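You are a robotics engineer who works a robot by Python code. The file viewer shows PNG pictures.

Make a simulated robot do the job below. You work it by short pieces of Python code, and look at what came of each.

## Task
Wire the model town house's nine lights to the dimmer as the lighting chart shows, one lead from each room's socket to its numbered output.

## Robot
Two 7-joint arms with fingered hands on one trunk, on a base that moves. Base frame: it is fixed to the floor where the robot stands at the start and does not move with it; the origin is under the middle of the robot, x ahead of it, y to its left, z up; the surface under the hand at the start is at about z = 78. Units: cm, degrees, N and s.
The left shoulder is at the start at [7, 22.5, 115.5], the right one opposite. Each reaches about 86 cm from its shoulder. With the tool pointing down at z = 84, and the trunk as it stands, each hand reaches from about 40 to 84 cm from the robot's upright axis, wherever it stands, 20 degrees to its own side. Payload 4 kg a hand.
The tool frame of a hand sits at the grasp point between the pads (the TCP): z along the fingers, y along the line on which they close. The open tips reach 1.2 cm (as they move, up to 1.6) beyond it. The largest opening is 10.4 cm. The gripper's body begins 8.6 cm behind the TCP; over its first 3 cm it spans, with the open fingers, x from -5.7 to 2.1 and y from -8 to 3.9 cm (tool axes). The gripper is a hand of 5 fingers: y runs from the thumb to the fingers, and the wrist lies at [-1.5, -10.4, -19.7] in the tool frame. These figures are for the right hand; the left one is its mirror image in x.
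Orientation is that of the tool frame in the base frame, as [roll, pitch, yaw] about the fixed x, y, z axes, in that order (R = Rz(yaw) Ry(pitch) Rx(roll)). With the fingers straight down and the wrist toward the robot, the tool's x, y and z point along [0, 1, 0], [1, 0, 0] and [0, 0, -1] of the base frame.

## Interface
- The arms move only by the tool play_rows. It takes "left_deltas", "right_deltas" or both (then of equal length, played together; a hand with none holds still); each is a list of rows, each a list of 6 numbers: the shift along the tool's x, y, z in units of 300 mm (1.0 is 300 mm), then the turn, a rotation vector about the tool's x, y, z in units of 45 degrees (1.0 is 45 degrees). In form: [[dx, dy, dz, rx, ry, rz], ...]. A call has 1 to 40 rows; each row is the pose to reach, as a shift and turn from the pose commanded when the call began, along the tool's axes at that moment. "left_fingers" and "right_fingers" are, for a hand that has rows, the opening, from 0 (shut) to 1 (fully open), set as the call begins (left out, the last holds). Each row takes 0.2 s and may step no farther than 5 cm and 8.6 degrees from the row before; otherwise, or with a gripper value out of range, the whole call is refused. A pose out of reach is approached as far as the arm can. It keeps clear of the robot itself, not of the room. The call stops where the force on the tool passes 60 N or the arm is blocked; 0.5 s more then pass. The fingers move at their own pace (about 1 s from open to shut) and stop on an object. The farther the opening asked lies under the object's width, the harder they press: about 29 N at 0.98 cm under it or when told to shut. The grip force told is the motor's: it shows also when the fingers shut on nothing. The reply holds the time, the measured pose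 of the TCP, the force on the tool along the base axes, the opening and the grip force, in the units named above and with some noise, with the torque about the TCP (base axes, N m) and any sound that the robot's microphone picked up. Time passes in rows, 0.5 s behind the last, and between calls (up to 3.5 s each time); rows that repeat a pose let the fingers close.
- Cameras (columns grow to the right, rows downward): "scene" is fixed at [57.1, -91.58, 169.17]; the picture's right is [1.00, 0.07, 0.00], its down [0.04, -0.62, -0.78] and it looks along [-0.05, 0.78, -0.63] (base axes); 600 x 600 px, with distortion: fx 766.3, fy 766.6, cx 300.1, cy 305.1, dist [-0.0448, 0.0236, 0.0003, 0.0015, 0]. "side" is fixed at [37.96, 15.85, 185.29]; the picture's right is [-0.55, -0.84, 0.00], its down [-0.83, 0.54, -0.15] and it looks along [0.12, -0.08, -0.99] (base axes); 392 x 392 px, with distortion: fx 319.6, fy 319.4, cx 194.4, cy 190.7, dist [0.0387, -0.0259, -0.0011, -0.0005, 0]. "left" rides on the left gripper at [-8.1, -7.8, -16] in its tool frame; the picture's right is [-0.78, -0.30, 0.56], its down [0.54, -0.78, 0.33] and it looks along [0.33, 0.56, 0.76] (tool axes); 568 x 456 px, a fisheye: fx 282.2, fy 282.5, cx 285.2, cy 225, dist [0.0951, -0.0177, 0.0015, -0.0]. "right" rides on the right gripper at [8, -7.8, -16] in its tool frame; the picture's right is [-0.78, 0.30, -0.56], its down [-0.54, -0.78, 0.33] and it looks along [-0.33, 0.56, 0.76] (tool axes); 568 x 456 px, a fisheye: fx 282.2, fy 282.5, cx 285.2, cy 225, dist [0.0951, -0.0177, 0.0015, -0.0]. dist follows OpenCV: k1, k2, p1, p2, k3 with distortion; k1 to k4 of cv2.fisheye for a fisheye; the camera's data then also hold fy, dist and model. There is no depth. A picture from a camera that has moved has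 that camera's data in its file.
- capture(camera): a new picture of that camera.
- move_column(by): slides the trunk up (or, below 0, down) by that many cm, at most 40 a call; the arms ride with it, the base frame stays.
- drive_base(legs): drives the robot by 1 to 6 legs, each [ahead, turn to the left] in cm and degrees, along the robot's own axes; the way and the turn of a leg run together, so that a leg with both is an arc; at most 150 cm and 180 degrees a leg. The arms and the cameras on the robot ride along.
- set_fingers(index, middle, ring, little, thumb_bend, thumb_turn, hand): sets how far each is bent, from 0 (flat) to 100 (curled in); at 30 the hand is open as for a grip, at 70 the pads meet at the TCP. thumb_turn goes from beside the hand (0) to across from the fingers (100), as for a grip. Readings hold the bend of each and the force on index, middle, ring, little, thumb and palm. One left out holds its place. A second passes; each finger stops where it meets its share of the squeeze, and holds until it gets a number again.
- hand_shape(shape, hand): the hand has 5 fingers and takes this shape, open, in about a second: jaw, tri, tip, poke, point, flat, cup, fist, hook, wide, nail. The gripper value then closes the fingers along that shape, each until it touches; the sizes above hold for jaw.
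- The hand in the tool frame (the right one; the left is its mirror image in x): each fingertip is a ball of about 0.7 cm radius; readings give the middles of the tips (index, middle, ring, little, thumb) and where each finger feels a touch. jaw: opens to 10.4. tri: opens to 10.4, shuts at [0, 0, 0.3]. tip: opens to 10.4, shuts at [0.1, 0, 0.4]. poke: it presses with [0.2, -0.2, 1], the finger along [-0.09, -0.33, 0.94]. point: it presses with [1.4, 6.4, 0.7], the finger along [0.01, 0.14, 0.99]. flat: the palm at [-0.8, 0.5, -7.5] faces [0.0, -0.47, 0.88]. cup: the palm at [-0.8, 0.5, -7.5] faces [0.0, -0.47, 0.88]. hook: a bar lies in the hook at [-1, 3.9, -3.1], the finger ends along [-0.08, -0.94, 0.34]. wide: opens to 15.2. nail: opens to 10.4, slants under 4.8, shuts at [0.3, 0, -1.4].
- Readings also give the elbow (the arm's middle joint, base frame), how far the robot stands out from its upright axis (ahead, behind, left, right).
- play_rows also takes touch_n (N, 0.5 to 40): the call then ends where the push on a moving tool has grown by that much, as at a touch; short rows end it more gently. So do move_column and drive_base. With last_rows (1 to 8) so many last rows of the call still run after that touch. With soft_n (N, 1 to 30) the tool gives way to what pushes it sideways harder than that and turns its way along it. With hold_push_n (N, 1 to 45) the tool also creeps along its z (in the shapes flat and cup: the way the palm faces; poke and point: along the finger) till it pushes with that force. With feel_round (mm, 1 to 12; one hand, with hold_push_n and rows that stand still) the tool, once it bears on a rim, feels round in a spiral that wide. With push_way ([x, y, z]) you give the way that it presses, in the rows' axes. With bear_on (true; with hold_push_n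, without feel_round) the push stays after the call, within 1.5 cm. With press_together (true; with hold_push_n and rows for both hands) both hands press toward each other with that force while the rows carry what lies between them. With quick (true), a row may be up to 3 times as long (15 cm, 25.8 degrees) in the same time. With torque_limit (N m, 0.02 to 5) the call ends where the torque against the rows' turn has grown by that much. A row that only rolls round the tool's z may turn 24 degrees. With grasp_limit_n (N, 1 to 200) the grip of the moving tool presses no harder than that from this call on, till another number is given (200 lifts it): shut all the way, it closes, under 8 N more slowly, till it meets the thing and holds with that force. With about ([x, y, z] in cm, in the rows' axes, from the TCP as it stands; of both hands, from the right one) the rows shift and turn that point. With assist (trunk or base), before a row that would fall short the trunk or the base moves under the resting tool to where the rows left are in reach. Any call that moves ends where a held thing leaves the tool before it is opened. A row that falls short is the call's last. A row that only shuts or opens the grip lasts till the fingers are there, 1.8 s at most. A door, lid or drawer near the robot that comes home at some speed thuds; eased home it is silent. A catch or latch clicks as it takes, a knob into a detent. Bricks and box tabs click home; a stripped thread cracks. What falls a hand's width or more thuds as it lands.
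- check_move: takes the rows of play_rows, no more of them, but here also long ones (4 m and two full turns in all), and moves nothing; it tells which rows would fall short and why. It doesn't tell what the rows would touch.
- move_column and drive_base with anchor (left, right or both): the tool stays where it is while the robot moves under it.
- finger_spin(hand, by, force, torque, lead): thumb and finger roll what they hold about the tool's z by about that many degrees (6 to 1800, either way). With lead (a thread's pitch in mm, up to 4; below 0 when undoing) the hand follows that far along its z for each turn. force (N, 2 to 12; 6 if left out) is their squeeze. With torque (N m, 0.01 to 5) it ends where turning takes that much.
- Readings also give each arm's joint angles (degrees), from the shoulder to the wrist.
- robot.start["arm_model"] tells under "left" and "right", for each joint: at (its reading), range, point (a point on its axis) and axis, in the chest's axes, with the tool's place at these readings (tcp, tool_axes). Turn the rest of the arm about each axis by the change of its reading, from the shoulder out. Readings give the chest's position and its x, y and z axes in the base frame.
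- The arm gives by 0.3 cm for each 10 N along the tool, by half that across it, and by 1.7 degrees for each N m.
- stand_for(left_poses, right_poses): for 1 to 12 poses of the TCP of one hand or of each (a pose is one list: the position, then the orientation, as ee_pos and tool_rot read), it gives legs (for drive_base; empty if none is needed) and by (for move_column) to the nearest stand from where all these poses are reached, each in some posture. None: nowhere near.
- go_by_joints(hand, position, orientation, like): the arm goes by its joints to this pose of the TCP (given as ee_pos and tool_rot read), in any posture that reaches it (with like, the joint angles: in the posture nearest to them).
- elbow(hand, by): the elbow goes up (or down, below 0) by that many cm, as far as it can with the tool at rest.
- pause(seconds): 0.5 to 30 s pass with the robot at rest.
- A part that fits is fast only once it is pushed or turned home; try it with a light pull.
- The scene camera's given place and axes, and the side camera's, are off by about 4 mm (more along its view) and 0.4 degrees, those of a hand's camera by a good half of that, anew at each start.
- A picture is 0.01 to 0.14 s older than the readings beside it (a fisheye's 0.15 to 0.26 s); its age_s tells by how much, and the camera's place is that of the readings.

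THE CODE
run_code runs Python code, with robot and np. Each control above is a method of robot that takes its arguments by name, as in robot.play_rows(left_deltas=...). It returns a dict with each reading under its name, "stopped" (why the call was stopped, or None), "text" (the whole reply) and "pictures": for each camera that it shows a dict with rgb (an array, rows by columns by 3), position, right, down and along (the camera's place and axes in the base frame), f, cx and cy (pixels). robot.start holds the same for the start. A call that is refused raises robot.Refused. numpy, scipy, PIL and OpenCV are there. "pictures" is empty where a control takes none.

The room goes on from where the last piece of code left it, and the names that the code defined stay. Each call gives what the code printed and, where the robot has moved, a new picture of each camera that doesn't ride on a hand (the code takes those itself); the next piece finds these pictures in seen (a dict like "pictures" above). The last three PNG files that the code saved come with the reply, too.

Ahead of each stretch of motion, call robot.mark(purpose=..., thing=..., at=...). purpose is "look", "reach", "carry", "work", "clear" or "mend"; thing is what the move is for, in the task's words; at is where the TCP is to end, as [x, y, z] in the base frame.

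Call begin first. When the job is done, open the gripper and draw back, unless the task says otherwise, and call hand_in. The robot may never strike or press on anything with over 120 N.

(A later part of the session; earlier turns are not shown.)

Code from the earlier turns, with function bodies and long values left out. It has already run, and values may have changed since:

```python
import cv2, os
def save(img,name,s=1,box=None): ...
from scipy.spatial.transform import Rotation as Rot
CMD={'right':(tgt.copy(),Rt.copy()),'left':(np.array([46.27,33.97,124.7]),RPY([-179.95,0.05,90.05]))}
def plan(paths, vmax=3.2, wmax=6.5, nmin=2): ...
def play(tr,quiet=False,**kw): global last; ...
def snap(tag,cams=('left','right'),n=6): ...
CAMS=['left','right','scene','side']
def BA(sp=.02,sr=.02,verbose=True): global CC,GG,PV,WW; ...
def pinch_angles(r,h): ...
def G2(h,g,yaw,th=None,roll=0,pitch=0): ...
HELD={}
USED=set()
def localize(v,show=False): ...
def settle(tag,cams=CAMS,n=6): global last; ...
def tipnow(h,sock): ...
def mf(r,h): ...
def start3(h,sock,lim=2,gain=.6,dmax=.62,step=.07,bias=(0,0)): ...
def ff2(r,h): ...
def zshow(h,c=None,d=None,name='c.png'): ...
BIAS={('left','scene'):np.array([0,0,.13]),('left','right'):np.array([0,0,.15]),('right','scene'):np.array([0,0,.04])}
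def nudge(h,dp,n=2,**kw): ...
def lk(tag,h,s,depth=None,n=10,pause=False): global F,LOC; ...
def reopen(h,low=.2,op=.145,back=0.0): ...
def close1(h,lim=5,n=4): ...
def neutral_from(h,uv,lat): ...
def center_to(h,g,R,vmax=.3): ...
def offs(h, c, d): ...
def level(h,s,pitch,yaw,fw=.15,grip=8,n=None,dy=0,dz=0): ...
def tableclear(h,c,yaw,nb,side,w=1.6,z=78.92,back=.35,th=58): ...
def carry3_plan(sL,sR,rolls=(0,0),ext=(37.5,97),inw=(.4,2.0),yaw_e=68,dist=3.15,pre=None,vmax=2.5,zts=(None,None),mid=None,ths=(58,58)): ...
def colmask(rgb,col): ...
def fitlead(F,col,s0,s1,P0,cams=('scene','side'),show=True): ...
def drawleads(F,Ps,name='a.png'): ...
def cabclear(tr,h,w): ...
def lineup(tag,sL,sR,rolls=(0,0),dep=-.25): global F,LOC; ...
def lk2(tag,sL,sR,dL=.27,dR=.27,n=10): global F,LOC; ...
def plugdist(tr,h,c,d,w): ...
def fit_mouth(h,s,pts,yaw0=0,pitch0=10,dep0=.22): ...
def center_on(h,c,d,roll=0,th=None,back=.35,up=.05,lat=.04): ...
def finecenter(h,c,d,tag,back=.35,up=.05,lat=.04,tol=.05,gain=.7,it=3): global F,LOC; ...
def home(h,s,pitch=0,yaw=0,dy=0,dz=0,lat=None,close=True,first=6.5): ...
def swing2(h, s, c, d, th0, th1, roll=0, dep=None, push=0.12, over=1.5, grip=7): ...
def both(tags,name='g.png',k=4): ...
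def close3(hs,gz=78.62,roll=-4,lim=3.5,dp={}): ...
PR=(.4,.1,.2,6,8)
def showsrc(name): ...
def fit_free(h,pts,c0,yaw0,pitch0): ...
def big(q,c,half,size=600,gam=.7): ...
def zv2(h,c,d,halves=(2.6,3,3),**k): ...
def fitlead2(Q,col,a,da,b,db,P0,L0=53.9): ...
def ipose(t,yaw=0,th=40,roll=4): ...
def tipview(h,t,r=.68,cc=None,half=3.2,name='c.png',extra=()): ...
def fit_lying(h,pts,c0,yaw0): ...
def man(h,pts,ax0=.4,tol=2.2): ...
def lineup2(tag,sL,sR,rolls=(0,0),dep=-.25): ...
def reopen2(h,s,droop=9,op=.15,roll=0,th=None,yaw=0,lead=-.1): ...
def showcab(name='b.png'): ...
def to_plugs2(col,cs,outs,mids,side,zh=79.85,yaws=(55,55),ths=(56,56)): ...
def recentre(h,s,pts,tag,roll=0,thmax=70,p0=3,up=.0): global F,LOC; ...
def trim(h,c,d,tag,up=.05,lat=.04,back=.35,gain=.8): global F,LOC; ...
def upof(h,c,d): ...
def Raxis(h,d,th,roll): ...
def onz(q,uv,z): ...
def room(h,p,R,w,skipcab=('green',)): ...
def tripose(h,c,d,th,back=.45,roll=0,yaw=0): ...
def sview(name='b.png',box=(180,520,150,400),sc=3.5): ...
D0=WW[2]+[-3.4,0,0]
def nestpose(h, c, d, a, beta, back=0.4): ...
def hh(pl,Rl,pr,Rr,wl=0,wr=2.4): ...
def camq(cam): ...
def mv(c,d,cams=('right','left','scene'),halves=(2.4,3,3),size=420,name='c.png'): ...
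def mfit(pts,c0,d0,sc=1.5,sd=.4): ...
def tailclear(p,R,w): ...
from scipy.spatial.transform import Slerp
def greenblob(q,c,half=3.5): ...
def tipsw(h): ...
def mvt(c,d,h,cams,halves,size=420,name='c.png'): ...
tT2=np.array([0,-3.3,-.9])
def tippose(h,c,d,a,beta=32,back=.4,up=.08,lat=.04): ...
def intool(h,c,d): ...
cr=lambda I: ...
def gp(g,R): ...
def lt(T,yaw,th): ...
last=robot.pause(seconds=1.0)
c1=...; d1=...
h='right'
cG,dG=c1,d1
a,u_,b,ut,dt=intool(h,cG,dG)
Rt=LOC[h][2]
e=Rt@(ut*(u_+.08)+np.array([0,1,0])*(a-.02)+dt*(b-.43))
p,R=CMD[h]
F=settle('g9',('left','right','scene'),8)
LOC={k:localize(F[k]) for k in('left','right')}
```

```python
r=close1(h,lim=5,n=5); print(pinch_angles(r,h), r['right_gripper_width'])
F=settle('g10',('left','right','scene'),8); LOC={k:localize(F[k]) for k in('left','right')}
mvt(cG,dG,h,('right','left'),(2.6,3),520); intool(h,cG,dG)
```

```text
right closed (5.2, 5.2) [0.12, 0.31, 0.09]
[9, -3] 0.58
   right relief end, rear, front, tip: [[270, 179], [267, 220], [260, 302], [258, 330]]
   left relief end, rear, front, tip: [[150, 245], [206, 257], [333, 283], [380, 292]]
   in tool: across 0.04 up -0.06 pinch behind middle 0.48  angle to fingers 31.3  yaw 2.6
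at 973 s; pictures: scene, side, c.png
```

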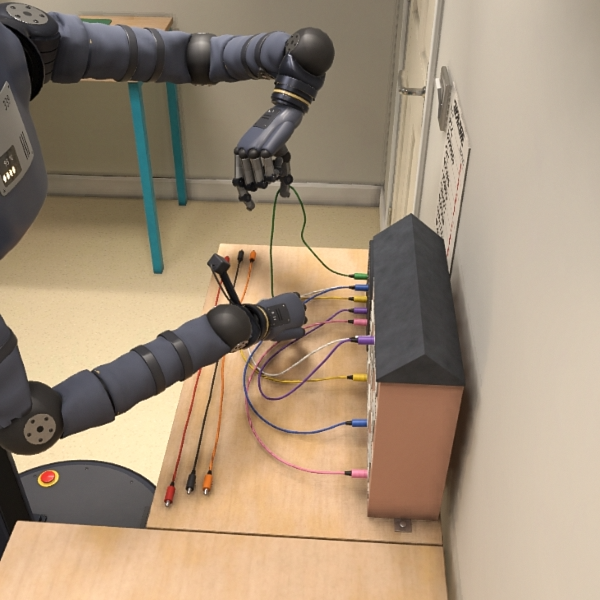

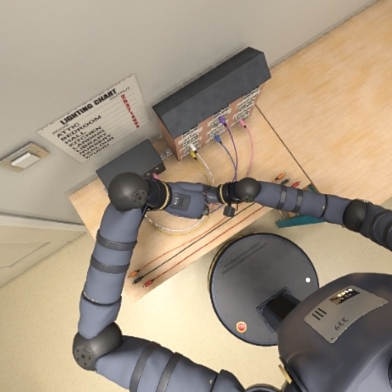

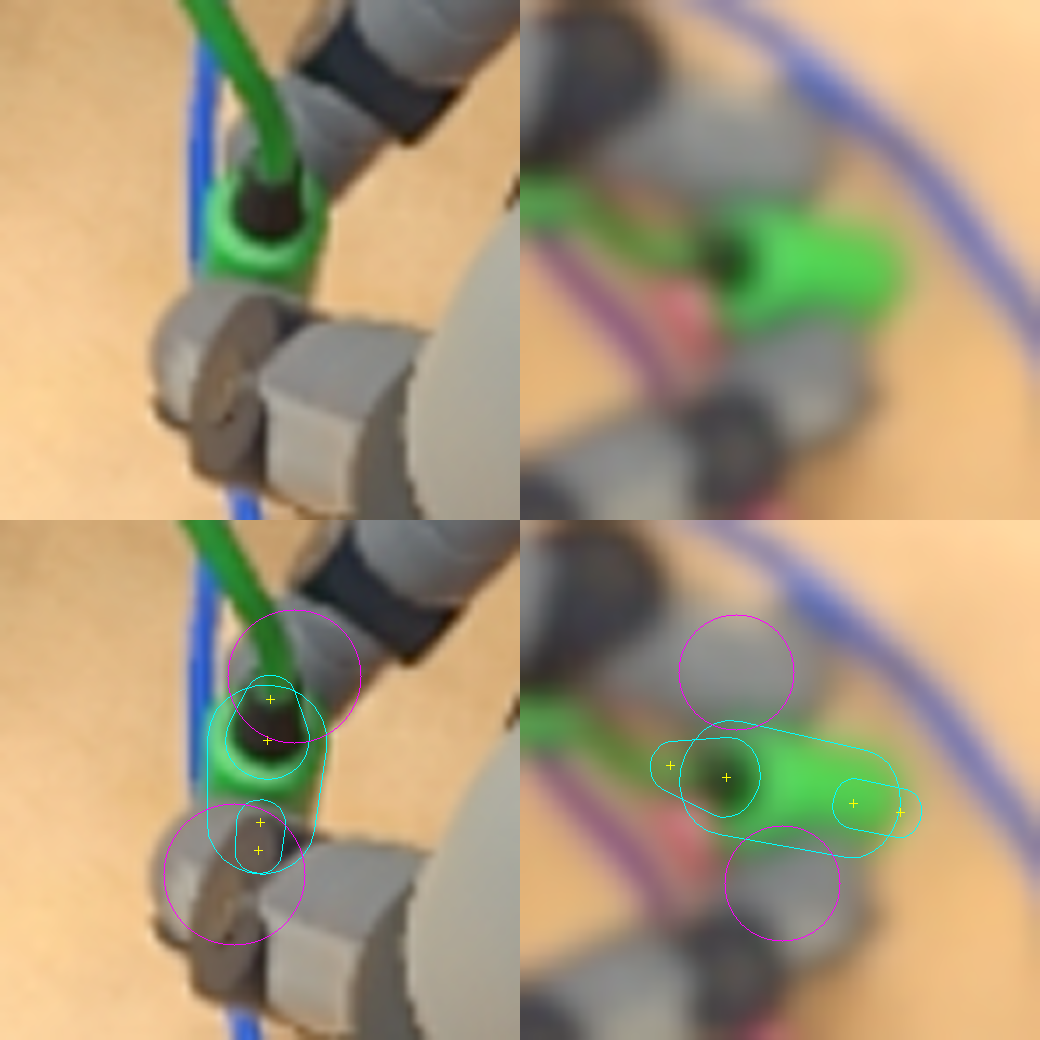

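```python
c1,d1=mfit([('right',-2.2,274,168,5),('right',-1.2,268,212,3),('left',-1.2,204,258,6),('left',1.2,325,272,6)],cG,dG,sc=.2,sd=.1); intool(h,c1,d1)
cG,dG=c1,d1; q,pt,Rt=LOC[h]; HELD['right']=(Rt.T@(cG-pt),Rt.T@dG)
Rr=CMD['right'][1]
e=WW['ATTIC']+[-3.2,0,.12]; pe,Re=G2('right',e,0,58); SL=Slerp([0,1],Rot.from_matrix([Rr,Re])); sl=lambda t: SL(t).as_matrix()
WR=[gp([47.8,11,89],sl(.12)),gp([51,5,96],sl(.5)),gp([56.3,1.3,98.8],sl(.9)),(pe,Re)]
WL=[lt([48.3,19,108.5],-50,18),lt([48.5,20,104],-45,34),lt([49,18.5,98],-38,54),lt([49.5,17,95],-34,62)]
tr=plan({'left':WL,'right':WR},vmax=2.2,wmax=5)
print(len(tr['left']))
showsrc('check'); showsrc('minclear')
for (pl,Rl),(pr,Rr_) in list(zip(tr['left'],tr['right']))[::2]:
    T=pl+Rl@tT2; c=pr+Rr_@HELD['right'][0]; d=Rr_@HELD['right'][1]
    print(T.round(1),round(np.linalg.norm(T-D0),1),round(np.linalg.norm(T-(c-2.2*d)),1),c.round(1),d.round(2))
```

```text
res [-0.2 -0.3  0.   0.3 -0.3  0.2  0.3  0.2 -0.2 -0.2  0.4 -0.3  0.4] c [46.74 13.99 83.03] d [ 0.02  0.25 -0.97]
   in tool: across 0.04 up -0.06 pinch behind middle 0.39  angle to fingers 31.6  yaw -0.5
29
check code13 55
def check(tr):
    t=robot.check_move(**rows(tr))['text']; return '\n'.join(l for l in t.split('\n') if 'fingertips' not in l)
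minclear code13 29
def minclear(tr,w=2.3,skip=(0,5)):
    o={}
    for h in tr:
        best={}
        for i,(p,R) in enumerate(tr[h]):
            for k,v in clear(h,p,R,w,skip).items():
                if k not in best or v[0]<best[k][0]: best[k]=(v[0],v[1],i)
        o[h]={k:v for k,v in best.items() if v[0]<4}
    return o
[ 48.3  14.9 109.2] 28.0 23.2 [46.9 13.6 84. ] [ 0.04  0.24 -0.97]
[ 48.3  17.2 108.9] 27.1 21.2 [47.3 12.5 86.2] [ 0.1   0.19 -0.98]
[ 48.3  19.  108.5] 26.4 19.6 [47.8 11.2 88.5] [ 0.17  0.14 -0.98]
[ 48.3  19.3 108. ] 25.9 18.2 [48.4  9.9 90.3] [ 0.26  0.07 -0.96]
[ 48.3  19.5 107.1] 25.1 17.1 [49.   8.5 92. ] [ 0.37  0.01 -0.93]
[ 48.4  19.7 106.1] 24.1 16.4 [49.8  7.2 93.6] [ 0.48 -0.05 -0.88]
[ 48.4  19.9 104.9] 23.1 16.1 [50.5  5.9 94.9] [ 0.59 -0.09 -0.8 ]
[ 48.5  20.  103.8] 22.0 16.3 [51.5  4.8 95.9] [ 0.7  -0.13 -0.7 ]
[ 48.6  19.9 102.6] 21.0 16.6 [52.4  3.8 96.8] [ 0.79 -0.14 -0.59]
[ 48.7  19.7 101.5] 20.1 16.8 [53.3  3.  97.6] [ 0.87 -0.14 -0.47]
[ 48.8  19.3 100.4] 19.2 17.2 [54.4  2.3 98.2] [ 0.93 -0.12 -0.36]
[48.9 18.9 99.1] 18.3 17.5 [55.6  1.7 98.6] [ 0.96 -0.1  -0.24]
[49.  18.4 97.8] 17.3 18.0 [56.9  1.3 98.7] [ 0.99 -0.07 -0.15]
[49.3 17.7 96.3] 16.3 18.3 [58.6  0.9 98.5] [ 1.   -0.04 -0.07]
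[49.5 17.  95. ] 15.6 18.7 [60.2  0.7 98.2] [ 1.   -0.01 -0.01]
at 973 s; pictures: none, as the robot has not moved
```

```python
robot.mark(purpose='carry',thing='green lead, house plug to the attic socket',at=list(pe))
for k in tr: tr[k].append(tr[k][-1])
r=play(tr,quiet=True); print(r['stopped'],ff2(r,h),pinch_angles(r,h),mf(r,'left'),mf(r,'right'))
F=settle('g11',('left','right','scene'),10); LOC={k:localize(F[k]) for k in('left','right')}
print(tipnow(h,'ATTIC'),LOC[h][1].round(2),CMD[h][0].round(2)); zshow(h); showsrc('zv'); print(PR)
```

```text
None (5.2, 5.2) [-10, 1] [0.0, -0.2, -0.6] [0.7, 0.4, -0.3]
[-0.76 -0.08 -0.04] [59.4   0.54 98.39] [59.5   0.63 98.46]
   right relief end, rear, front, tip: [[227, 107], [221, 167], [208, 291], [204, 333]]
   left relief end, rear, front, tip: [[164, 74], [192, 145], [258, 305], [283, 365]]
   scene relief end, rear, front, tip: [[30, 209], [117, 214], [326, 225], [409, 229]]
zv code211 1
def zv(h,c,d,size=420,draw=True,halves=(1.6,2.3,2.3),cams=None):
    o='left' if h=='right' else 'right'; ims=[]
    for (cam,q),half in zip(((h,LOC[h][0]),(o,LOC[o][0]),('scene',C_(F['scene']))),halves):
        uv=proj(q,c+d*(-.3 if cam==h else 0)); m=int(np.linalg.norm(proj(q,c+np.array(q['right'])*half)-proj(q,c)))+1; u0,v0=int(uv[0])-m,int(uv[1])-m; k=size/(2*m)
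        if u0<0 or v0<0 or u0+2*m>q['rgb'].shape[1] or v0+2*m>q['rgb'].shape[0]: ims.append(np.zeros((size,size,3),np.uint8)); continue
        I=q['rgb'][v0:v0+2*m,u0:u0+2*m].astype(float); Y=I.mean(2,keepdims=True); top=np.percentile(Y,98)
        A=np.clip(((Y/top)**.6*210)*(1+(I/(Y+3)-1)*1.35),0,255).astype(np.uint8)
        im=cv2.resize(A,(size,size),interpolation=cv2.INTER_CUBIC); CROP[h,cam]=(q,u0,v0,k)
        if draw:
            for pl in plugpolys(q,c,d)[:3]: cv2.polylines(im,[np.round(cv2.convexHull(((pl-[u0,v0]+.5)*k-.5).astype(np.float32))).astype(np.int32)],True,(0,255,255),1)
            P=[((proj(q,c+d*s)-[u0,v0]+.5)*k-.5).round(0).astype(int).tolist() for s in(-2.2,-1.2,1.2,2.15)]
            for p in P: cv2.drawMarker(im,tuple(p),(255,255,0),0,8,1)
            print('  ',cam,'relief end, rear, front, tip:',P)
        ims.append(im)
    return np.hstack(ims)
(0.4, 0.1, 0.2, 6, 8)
at 979 s; pictures: scene, side, c.png
```

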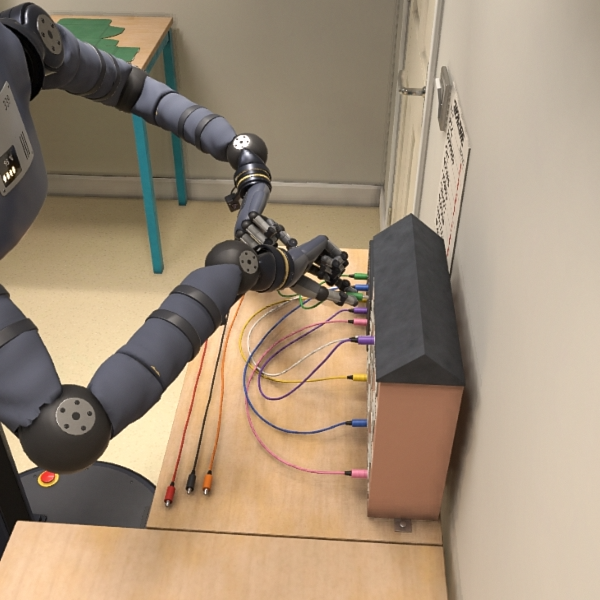

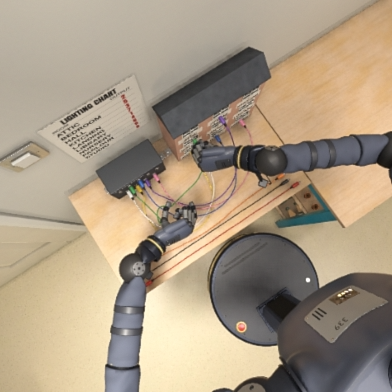

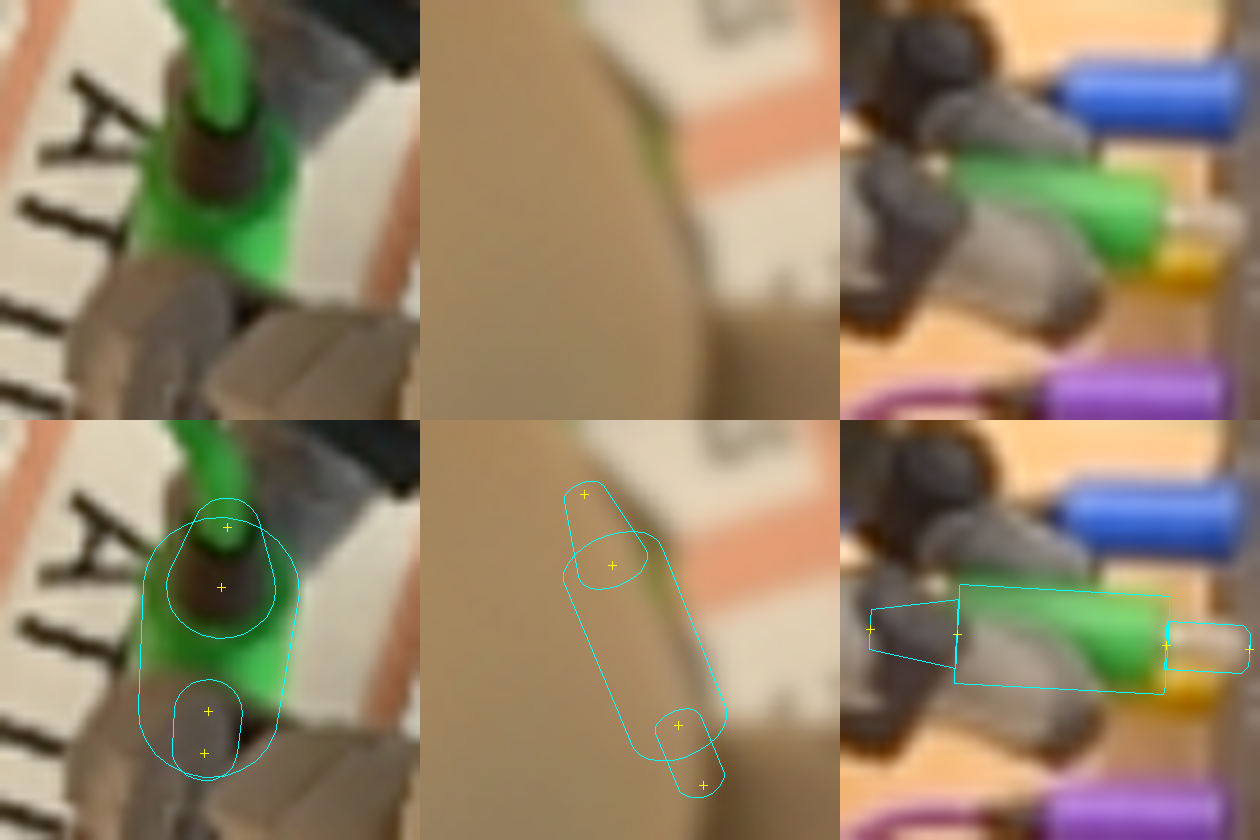

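```python
print(BIAS)
c,d=man(h,[('right',-2.2,225,104,5),('right',-1.2,219,160,3),('scene',-1.2,112,204,7),('scene',1.2,322,217,5),('scene',2.15,403,221,5)],.4)
print(upof(h,c,d), tipnow(h,'ATTIC')); zshow(h)
```

```text
{('left', 'scene'): array([0.  , 0.  , 0.13]), ('left', 'right'): array([0.  , 0.  , 0.15]), ('right', 'scene'): array([0.  , 0.  , 0.04])}
right x [-0.05  0.1   0.12  0.74 -0.09] sd [0.04 0.05 0.04 1.71 1.42] res [-0.2 -0.3  0.3  0.2 -0.   0.9 -0.2  0.2  0.2  0.  -0.1  1.   0.6  0.1 -0. ] 
   c [60.05  0.62 98.12] yaw,pitch [ 0.8 -0.2] tip [62.2   0.65 98.11]
   plug from G: across 0.08 (want .04) up -0.07 (want -.05) pinch behind middle 0.33
(np.float64(-0.07114526953228481), np.float64(0.07562937942132857)) [-0.82  0.02 -0.03]
   right relief end, rear, front, tip: [[224, 112], [220, 170], [211, 289], [208, 330]]
   left relief end, rear, front, tip: [[164, 70], [192, 141], [257, 305], [282, 367]]
   scene relief end, rear, front, tip: [[25, 210], [112, 213], [321, 221], [404, 224]]
at 979 s; pictures: c.png
```

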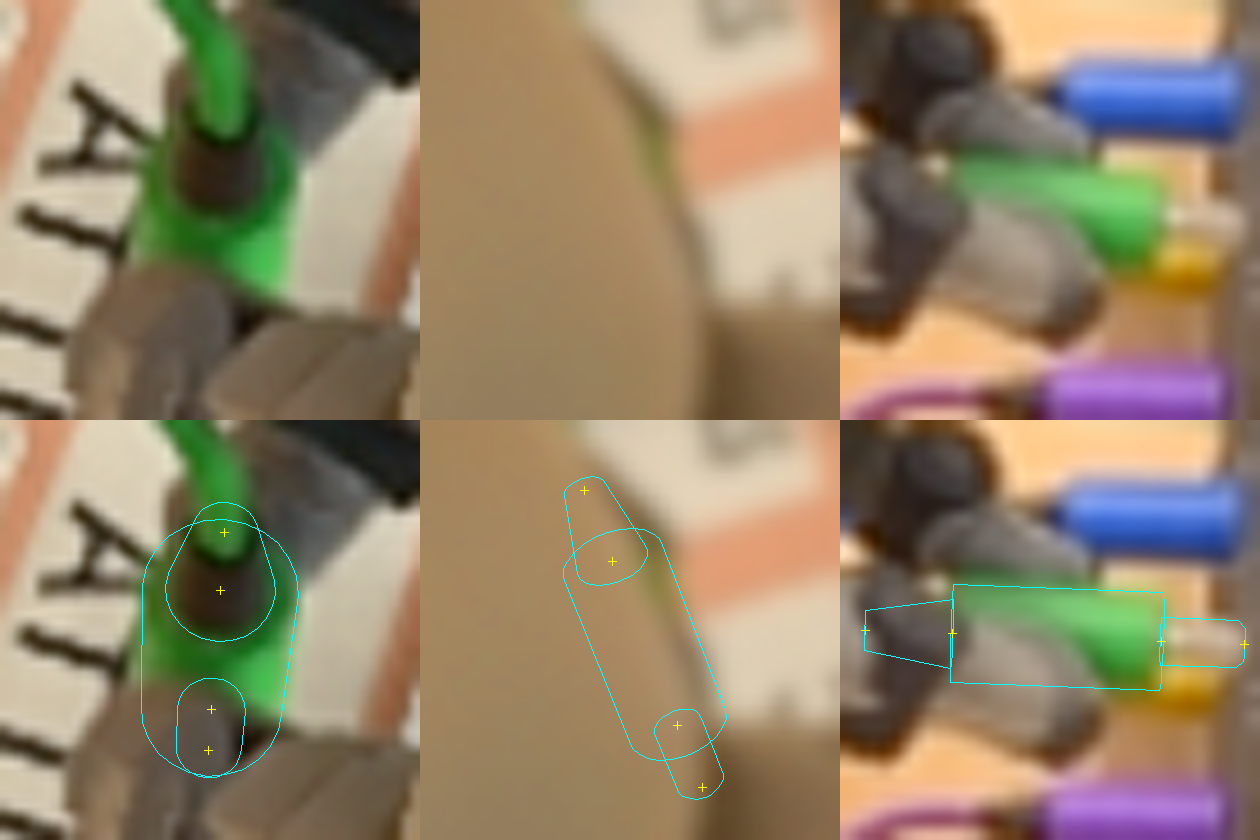

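```python
robot.mark(purpose='carry',thing='green lead, house plug into the attic socket',at=list(CMD[h][0]+[1.1,0,0]))
lineup2('g12',None,'ATTIC',(0,0))
```

```text
right move [ 0.47 -0.07 -0.05] turn 0.8
right tip [-0.41  0.02 -0.18] tool [59.8   0.57 98.25] cmd [59.97  0.56 98.42] reading [59.82, 0.56, 98.27] (5.1, 5.2)
   right relief end, rear, front, tip: [[224, 112], [220, 170], [211, 289], [208, 330]]
   left relief end, rear, front, tip: [[164, 73], [192, 143], [256, 304], [281, 364]]
   scene relief end, rear, front, tip: [[33, 219], [120, 222], [329, 231], [412, 235]]
at 980 s; pictures: scene, side, c.png
```

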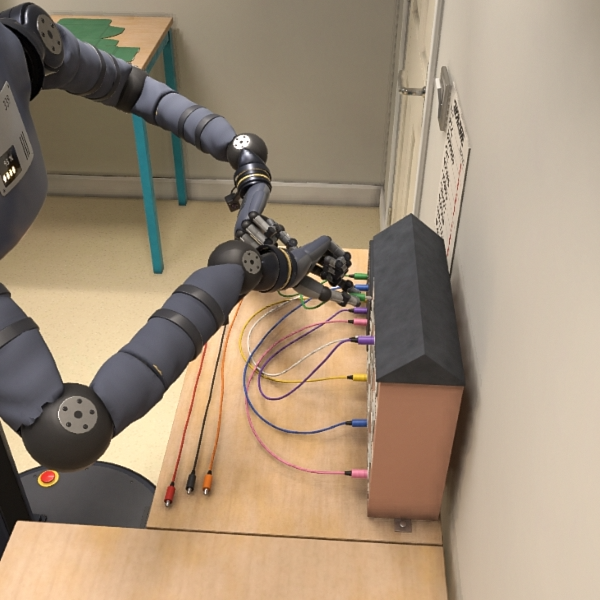

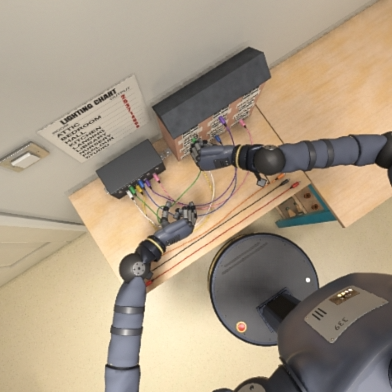

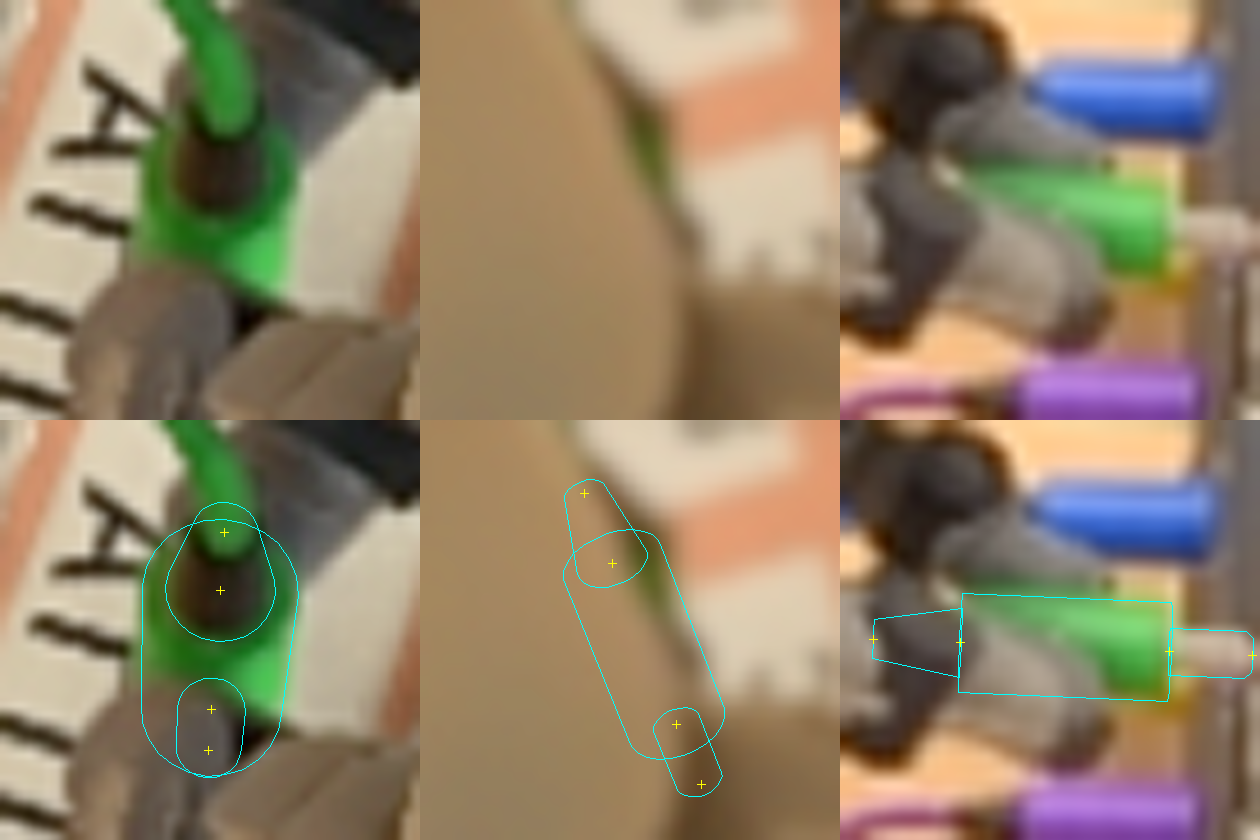

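```python
nudge(h,[.2,-.01,.15],n=2)
lk('g13',h,'ATTIC',pause=True)
```

```text
right nudge [0.2, -0.01, 0.15] F [-0.14, -0.14, 0.21] ff (5.5, 5.5) None []
right rigid tip [-0.08 -0.02  0.08] tool [60.13  0.53 98.5 ] reading [60.07, 0.51, 98.53] cmd [60.17  0.55 98.57]
   right relief end, rear, front, tip: [[224, 112], [220, 170], [211, 289], [208, 330]]
   left relief end, rear, front, tip: [[163, 67], [191, 137], [255, 296], [279, 355]]
   scene relief end, rear, front, tip: [[36, 218], [123, 221], [333, 230], [416, 234]]
at 982 s; pictures: scene, side, c.png
```

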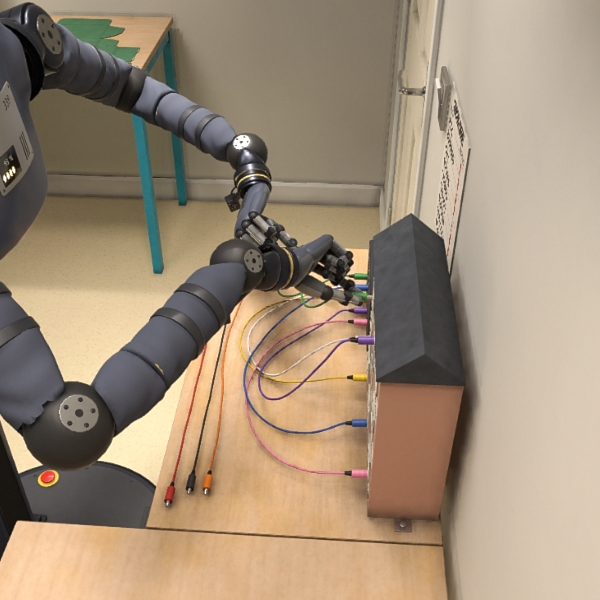

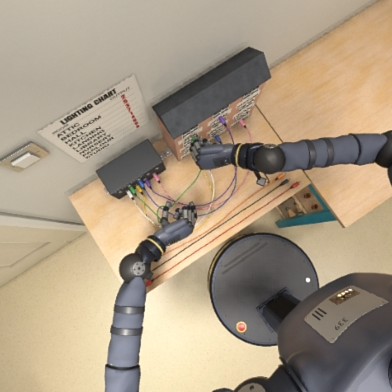

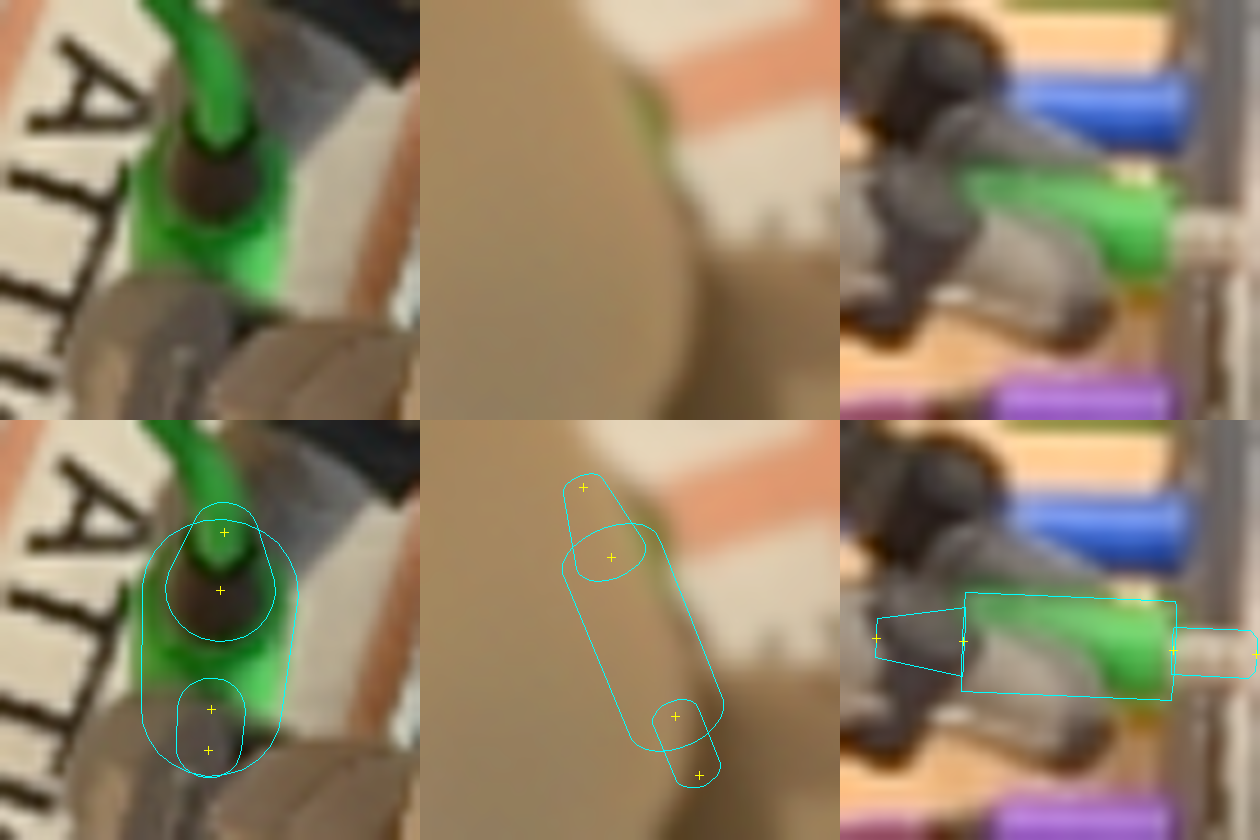

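```python
c,d=man(h,[('right',-2.2,220,122,5),('right',-1.2,213,178,3),('scene',-1.2,122,218,7),('scene',1.2,332,233,5),('scene',2.15,412,237,6)],.35)
print(upof(h,c,d), tipnow(h,'ATTIC'), last['right_fingertips'])
start3(h,'ATTIC',lim=2.2,gain=.7,dmax=.5)
lk('g14',h,'ATTIC')
```

```text
right x [-0.02  0.06  0.09  1.02 -0.49] sd [0.04 0.05 0.04 1.71 1.44] res [-0.2 -0.1  0.4  0.1 -0.1  0.9 -0.2  0.2  0.3  0.1 -0.1  0.6  0.5  0.2 -0.1] 
   c [60.76  0.53 98.21] yaw,pitch [ 0.6 -0.6] tip [62.91  0.55 98.18]
   plug from G: across -0.01 (want .04) up -0.09 (want -.05) pinch behind middle 0.31
(np.float64(-0.09381000832332713), np.float64(-0.005686102579883831)) [-0.11 -0.09  0.04] [[0.14, 0.98, 0.41], [-0.95, -0.19, -5.69], [-2.48, -0.56, -6.37], [-3.69, -0.56, -6.98], [0.02, -1.15, 0.29]]
right start: row depth 0.49 depth by reading 0.34 moved [0.45 0.04 0.07] F [-0.9, 0.4, -0.5] ff 6.0 5.2 tips [0.09, 0.98, 0.26] [0.02, -1.15, 0.29]  the force on the tool changed by as much as 
right rigid tip [ 0.29 -0.03  0.06] tool [60.53  0.58 98.53] reading [60.52, 0.55, 98.6] cmd [60.66  0.61 98.54]
   right relief end, rear, front, tip: [[228, 112], [223, 169], [214, 286], [210, 326]]
   left relief end, rear, front, tip: [[161, 69], [189, 137], [254, 295], [279, 354]]
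   scene relief end, rear, front, tip: [[30, 220], [117, 224], [326, 234], [409, 237]]
at 984 s; pictures: scene, side, c.png
```

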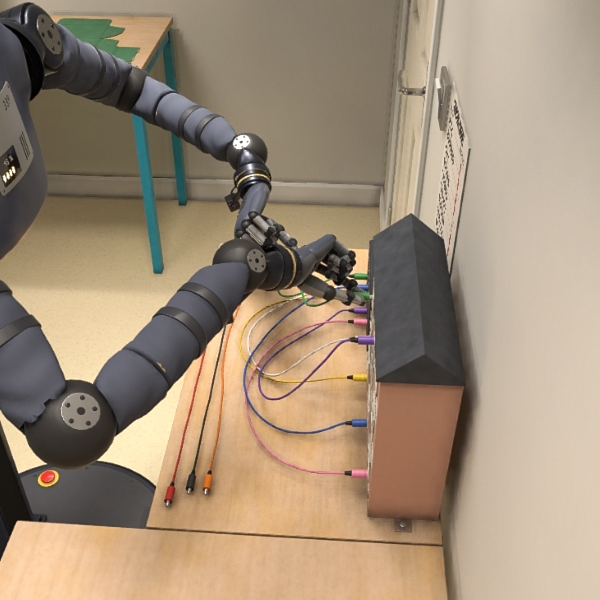

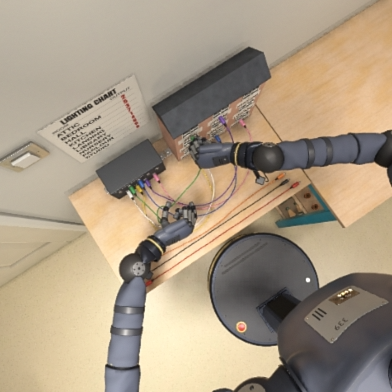

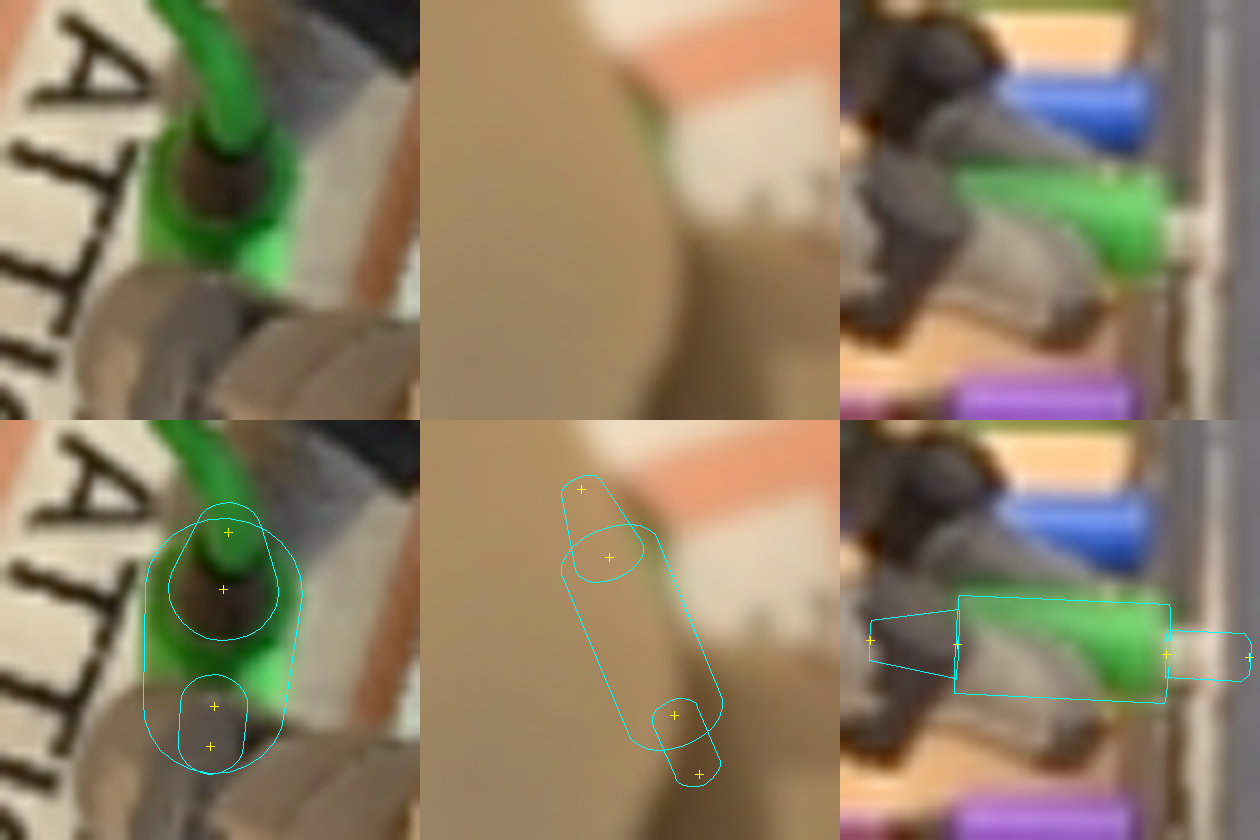

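```python
c,d=fit_mouth(h,'ATTIC',[('right',-2.2,231,126,5),('right',-1.2,221,177,3),('scene',-1.2,113,218,7),('scene',1.2,323,225,5)],0,0,.27)
print(upof(h,c,d),pinch_angles(last,h)); showsrc('press4'); showsrc('press2')
```

```text
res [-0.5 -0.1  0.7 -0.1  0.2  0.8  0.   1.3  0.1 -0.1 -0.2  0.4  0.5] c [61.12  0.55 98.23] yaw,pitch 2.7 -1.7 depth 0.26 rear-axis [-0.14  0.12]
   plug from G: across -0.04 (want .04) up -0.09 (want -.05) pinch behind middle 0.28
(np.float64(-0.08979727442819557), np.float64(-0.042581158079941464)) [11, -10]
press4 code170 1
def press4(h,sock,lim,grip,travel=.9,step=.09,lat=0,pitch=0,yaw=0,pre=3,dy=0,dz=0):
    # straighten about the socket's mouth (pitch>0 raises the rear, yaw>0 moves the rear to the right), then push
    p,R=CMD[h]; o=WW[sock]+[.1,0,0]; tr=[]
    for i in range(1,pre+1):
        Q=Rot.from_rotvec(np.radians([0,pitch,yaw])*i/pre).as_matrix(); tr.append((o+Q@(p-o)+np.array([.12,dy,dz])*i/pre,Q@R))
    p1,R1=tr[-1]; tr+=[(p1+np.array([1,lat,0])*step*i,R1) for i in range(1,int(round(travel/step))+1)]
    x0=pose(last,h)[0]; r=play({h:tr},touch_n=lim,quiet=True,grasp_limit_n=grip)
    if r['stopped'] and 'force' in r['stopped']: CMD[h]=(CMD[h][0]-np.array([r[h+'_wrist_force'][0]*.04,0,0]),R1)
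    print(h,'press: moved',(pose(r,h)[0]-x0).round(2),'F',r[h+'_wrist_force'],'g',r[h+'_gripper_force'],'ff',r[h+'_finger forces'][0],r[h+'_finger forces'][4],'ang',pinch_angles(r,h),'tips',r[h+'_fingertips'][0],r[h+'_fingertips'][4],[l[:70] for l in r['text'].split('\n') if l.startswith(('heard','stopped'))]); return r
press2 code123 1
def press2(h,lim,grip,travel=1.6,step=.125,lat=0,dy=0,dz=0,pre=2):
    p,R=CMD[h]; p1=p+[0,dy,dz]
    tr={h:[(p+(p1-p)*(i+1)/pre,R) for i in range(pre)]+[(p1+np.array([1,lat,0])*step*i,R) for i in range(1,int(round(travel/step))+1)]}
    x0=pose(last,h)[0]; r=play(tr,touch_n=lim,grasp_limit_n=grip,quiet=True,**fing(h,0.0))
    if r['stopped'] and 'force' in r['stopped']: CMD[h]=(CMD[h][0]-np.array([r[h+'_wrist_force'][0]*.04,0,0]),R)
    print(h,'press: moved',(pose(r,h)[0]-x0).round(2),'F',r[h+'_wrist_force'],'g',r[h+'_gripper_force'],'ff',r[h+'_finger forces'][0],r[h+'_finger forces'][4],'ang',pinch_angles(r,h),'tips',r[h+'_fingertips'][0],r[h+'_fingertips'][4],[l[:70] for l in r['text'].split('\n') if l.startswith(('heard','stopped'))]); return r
at 984 s; pictures: none, as the robot has not moved
```

```python
ok=home(h,'ATTIC',pitch=-1,yaw=-2.5,dy=0,dz=0,close=False); print(ok)
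lk('g15',h,'ATTIC',.95 if ok else .3)
```

```text
right press: moved [ 0.22  0.27 -0.12] F [-2.3, 1.7, -0.7] g 13.1 ff 13.4 12.8 ang [6, -2] tips [0.22, 0.95, 0.38] [0.04, -1.11, 0.28] ['stopped in row 10 (right hand): the force on the tool changed by as mu']
right press: moved [ 0.54 -0.07 -0.13] F [-6.7, -2.0, -1.0] g 20.6 ff 20.4 22.3 ang [-6, 5] tips [0.16, 0.96, 0.45] [-0.02, -1.17, 0.29] ['heard: snap', 'stopped in row 13 (right hand): the force on the tool changed by as mu']
right tug: force [2.51, -0.6, -1.69] pos [61.24, 0.7, 98.48]
True
right rigid tip [ 0.98 -0.05  0.09] tool [61.22  0.69 98.5 ] reading [61.26, 0.7, 98.51] cmd [61.04  0.75 98.35]
   right relief end, rear, front, tip: [[225, 121], [221, 173], [214, 280], [211, 316]]
   left relief end, rear, front, tip: [[164, 70], [191, 137], [253, 291], [276, 349]]
   scene relief end, rear, front, tip: [[34, 213], [121, 217], [331, 226], [414, 229]]
at 991 s; pictures: scene, side, c.png
```

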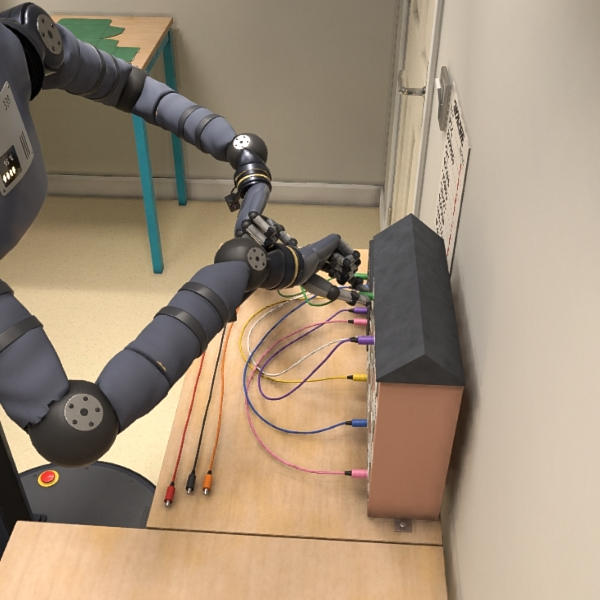

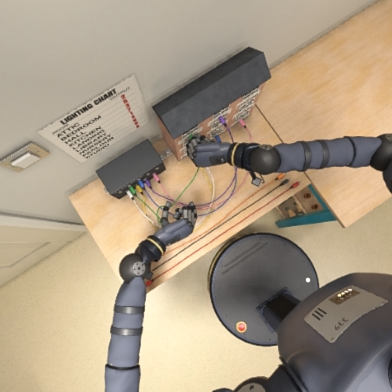

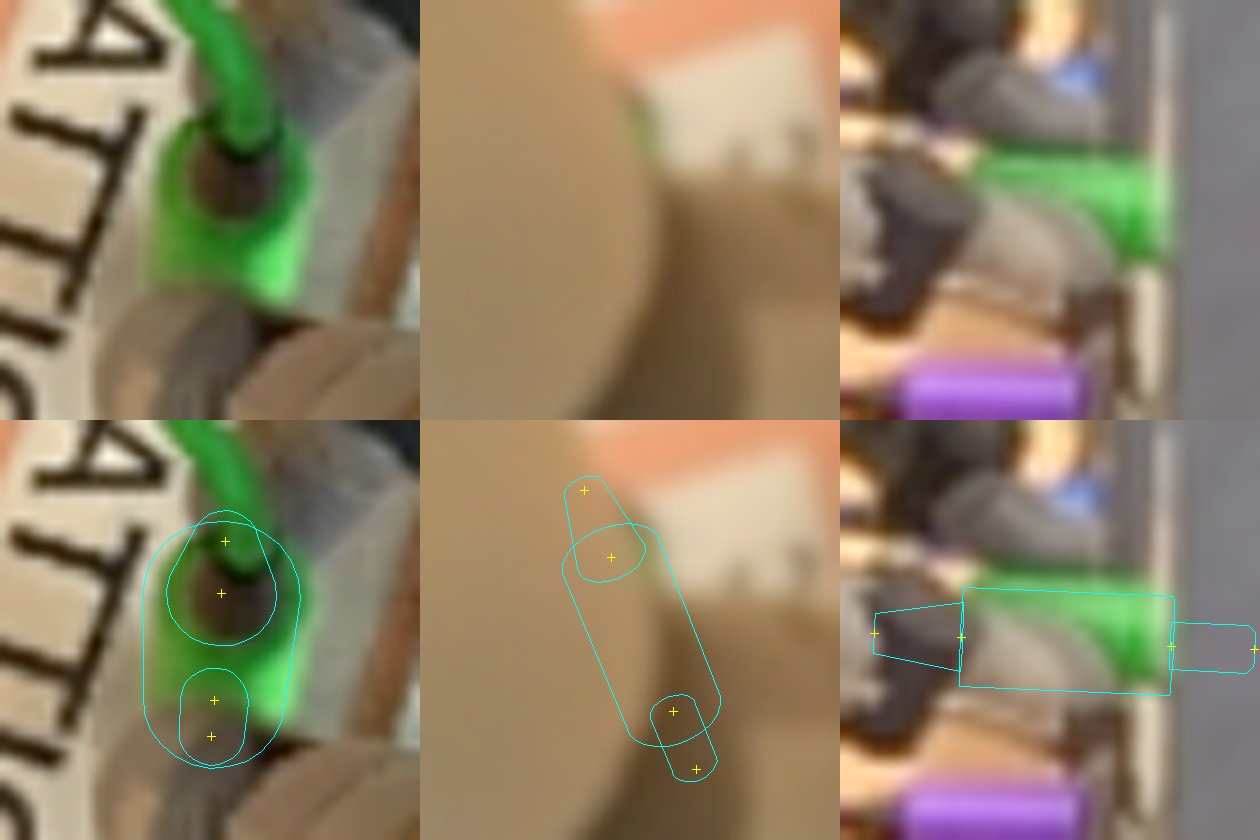

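```python
USED.add('ATTIC'); print(USED)
print(last['text'][:2500])
F=snap('g16',CAMS,10); LOC={k:localize(F[k]) for k in('left','right')}
save(cv2.resize(F['left']['rgb'],None,fx=2,fy=2,interpolation=cv2.INTER_CUBIC),'a.png'); save(cv2.resize(F['right']['rgb'],None,fx=2,fy=2,interpolation=cv2.INTER_CUBIC),'b.png')
save(cv2.resize(F['scene']['rgb'][190:360,210:400],None,fx=5,fy=5,interpolation=cv2.INTER_CUBIC),'c.png')
```

```text
{'NURSERY', 2, 3, 6, 7, 8, 9, 'ATTIC', 'HALL', 'KITCHEN', 'STUDIO', 'PARLOUR'}
t: 991.3
left_ee_pos: [48.42, 13.82, 94.48]
left_tool_rot: [-180.0, -61.6, -33.8]
left_wrist_force: [0.2, 0.9, 0.0]
left_torque: [0.01, -0.03, 0.02]
left_gripper_width: 4.68
left_gripper_force: 0.0
left_shape: tip
left_bend: [51.0, 93.0, 95.0, 96.0, 53.0, 100.0]
left_finger forces: [0.1, 0.0, 0.0, 0.0, 0.0, 0.1]
left_fingertips: [[-0.02, 3.02, 0.43], [0.93, -0.4, -4.66], [2.5, -0.7, -5.53], [3.6, -0.77, -6.11], [0.03, -3.14, 0.29]]
left_joint angles: [19.8, 56.2, -42.1, 107.6, -64.4, 39.1, 37.3]
left_elbow: [15.04, 49.35, 109.67]
right_ee_pos: [61.26, 0.7, 98.51]
right_tool_rot: [179.4, 58.9, 176.5]
right_wrist_force: [0.6, -0.2, 0.8]
right_torque: [-0.01, 0.03, 0.0]
right_gripper_width: 1.49
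right_gripper_force: 0.1
right_shape: tip
right_bend: [64.0, 100.0, 100.0, 100.0, 65.0, 100.0]
right_finger forces: [0.0, 0.0, 0.0, 0.0, 0.0, 0.0]
right_fingertips: [[0.1, 1.46, 0.37], [-0.76, -0.26, -5.87], [-2.52, -0.38, -6.47], [-3.65, -0.42, -6.98], [-0.24, -1.56, 0.33]]
right_joint angles: [46.9, 27.4, -66.8, 101.6, 15.4, -39.8, -28.0]
right_elbow: [29.61, -36.25, 107.42]
right joints allow a turn about the tool's z of: [60.0, -180.0]
trunk travel left (down, up): [-76.9, 17.1]
robot x, y, heading: [-0.22, 0.0, 0.1]
stands out: [62.8, 27.0, 57.2, 43.3]
chest position: [0.02, -0.12, 127.39]
chest axes: [[1.0, 0.0, -0.0003], [0.0, 1.0, -0.0001], [0.0003, 0.0001, 1.0]]
at 991 s; pictures: a.png, b.png, c.png
```

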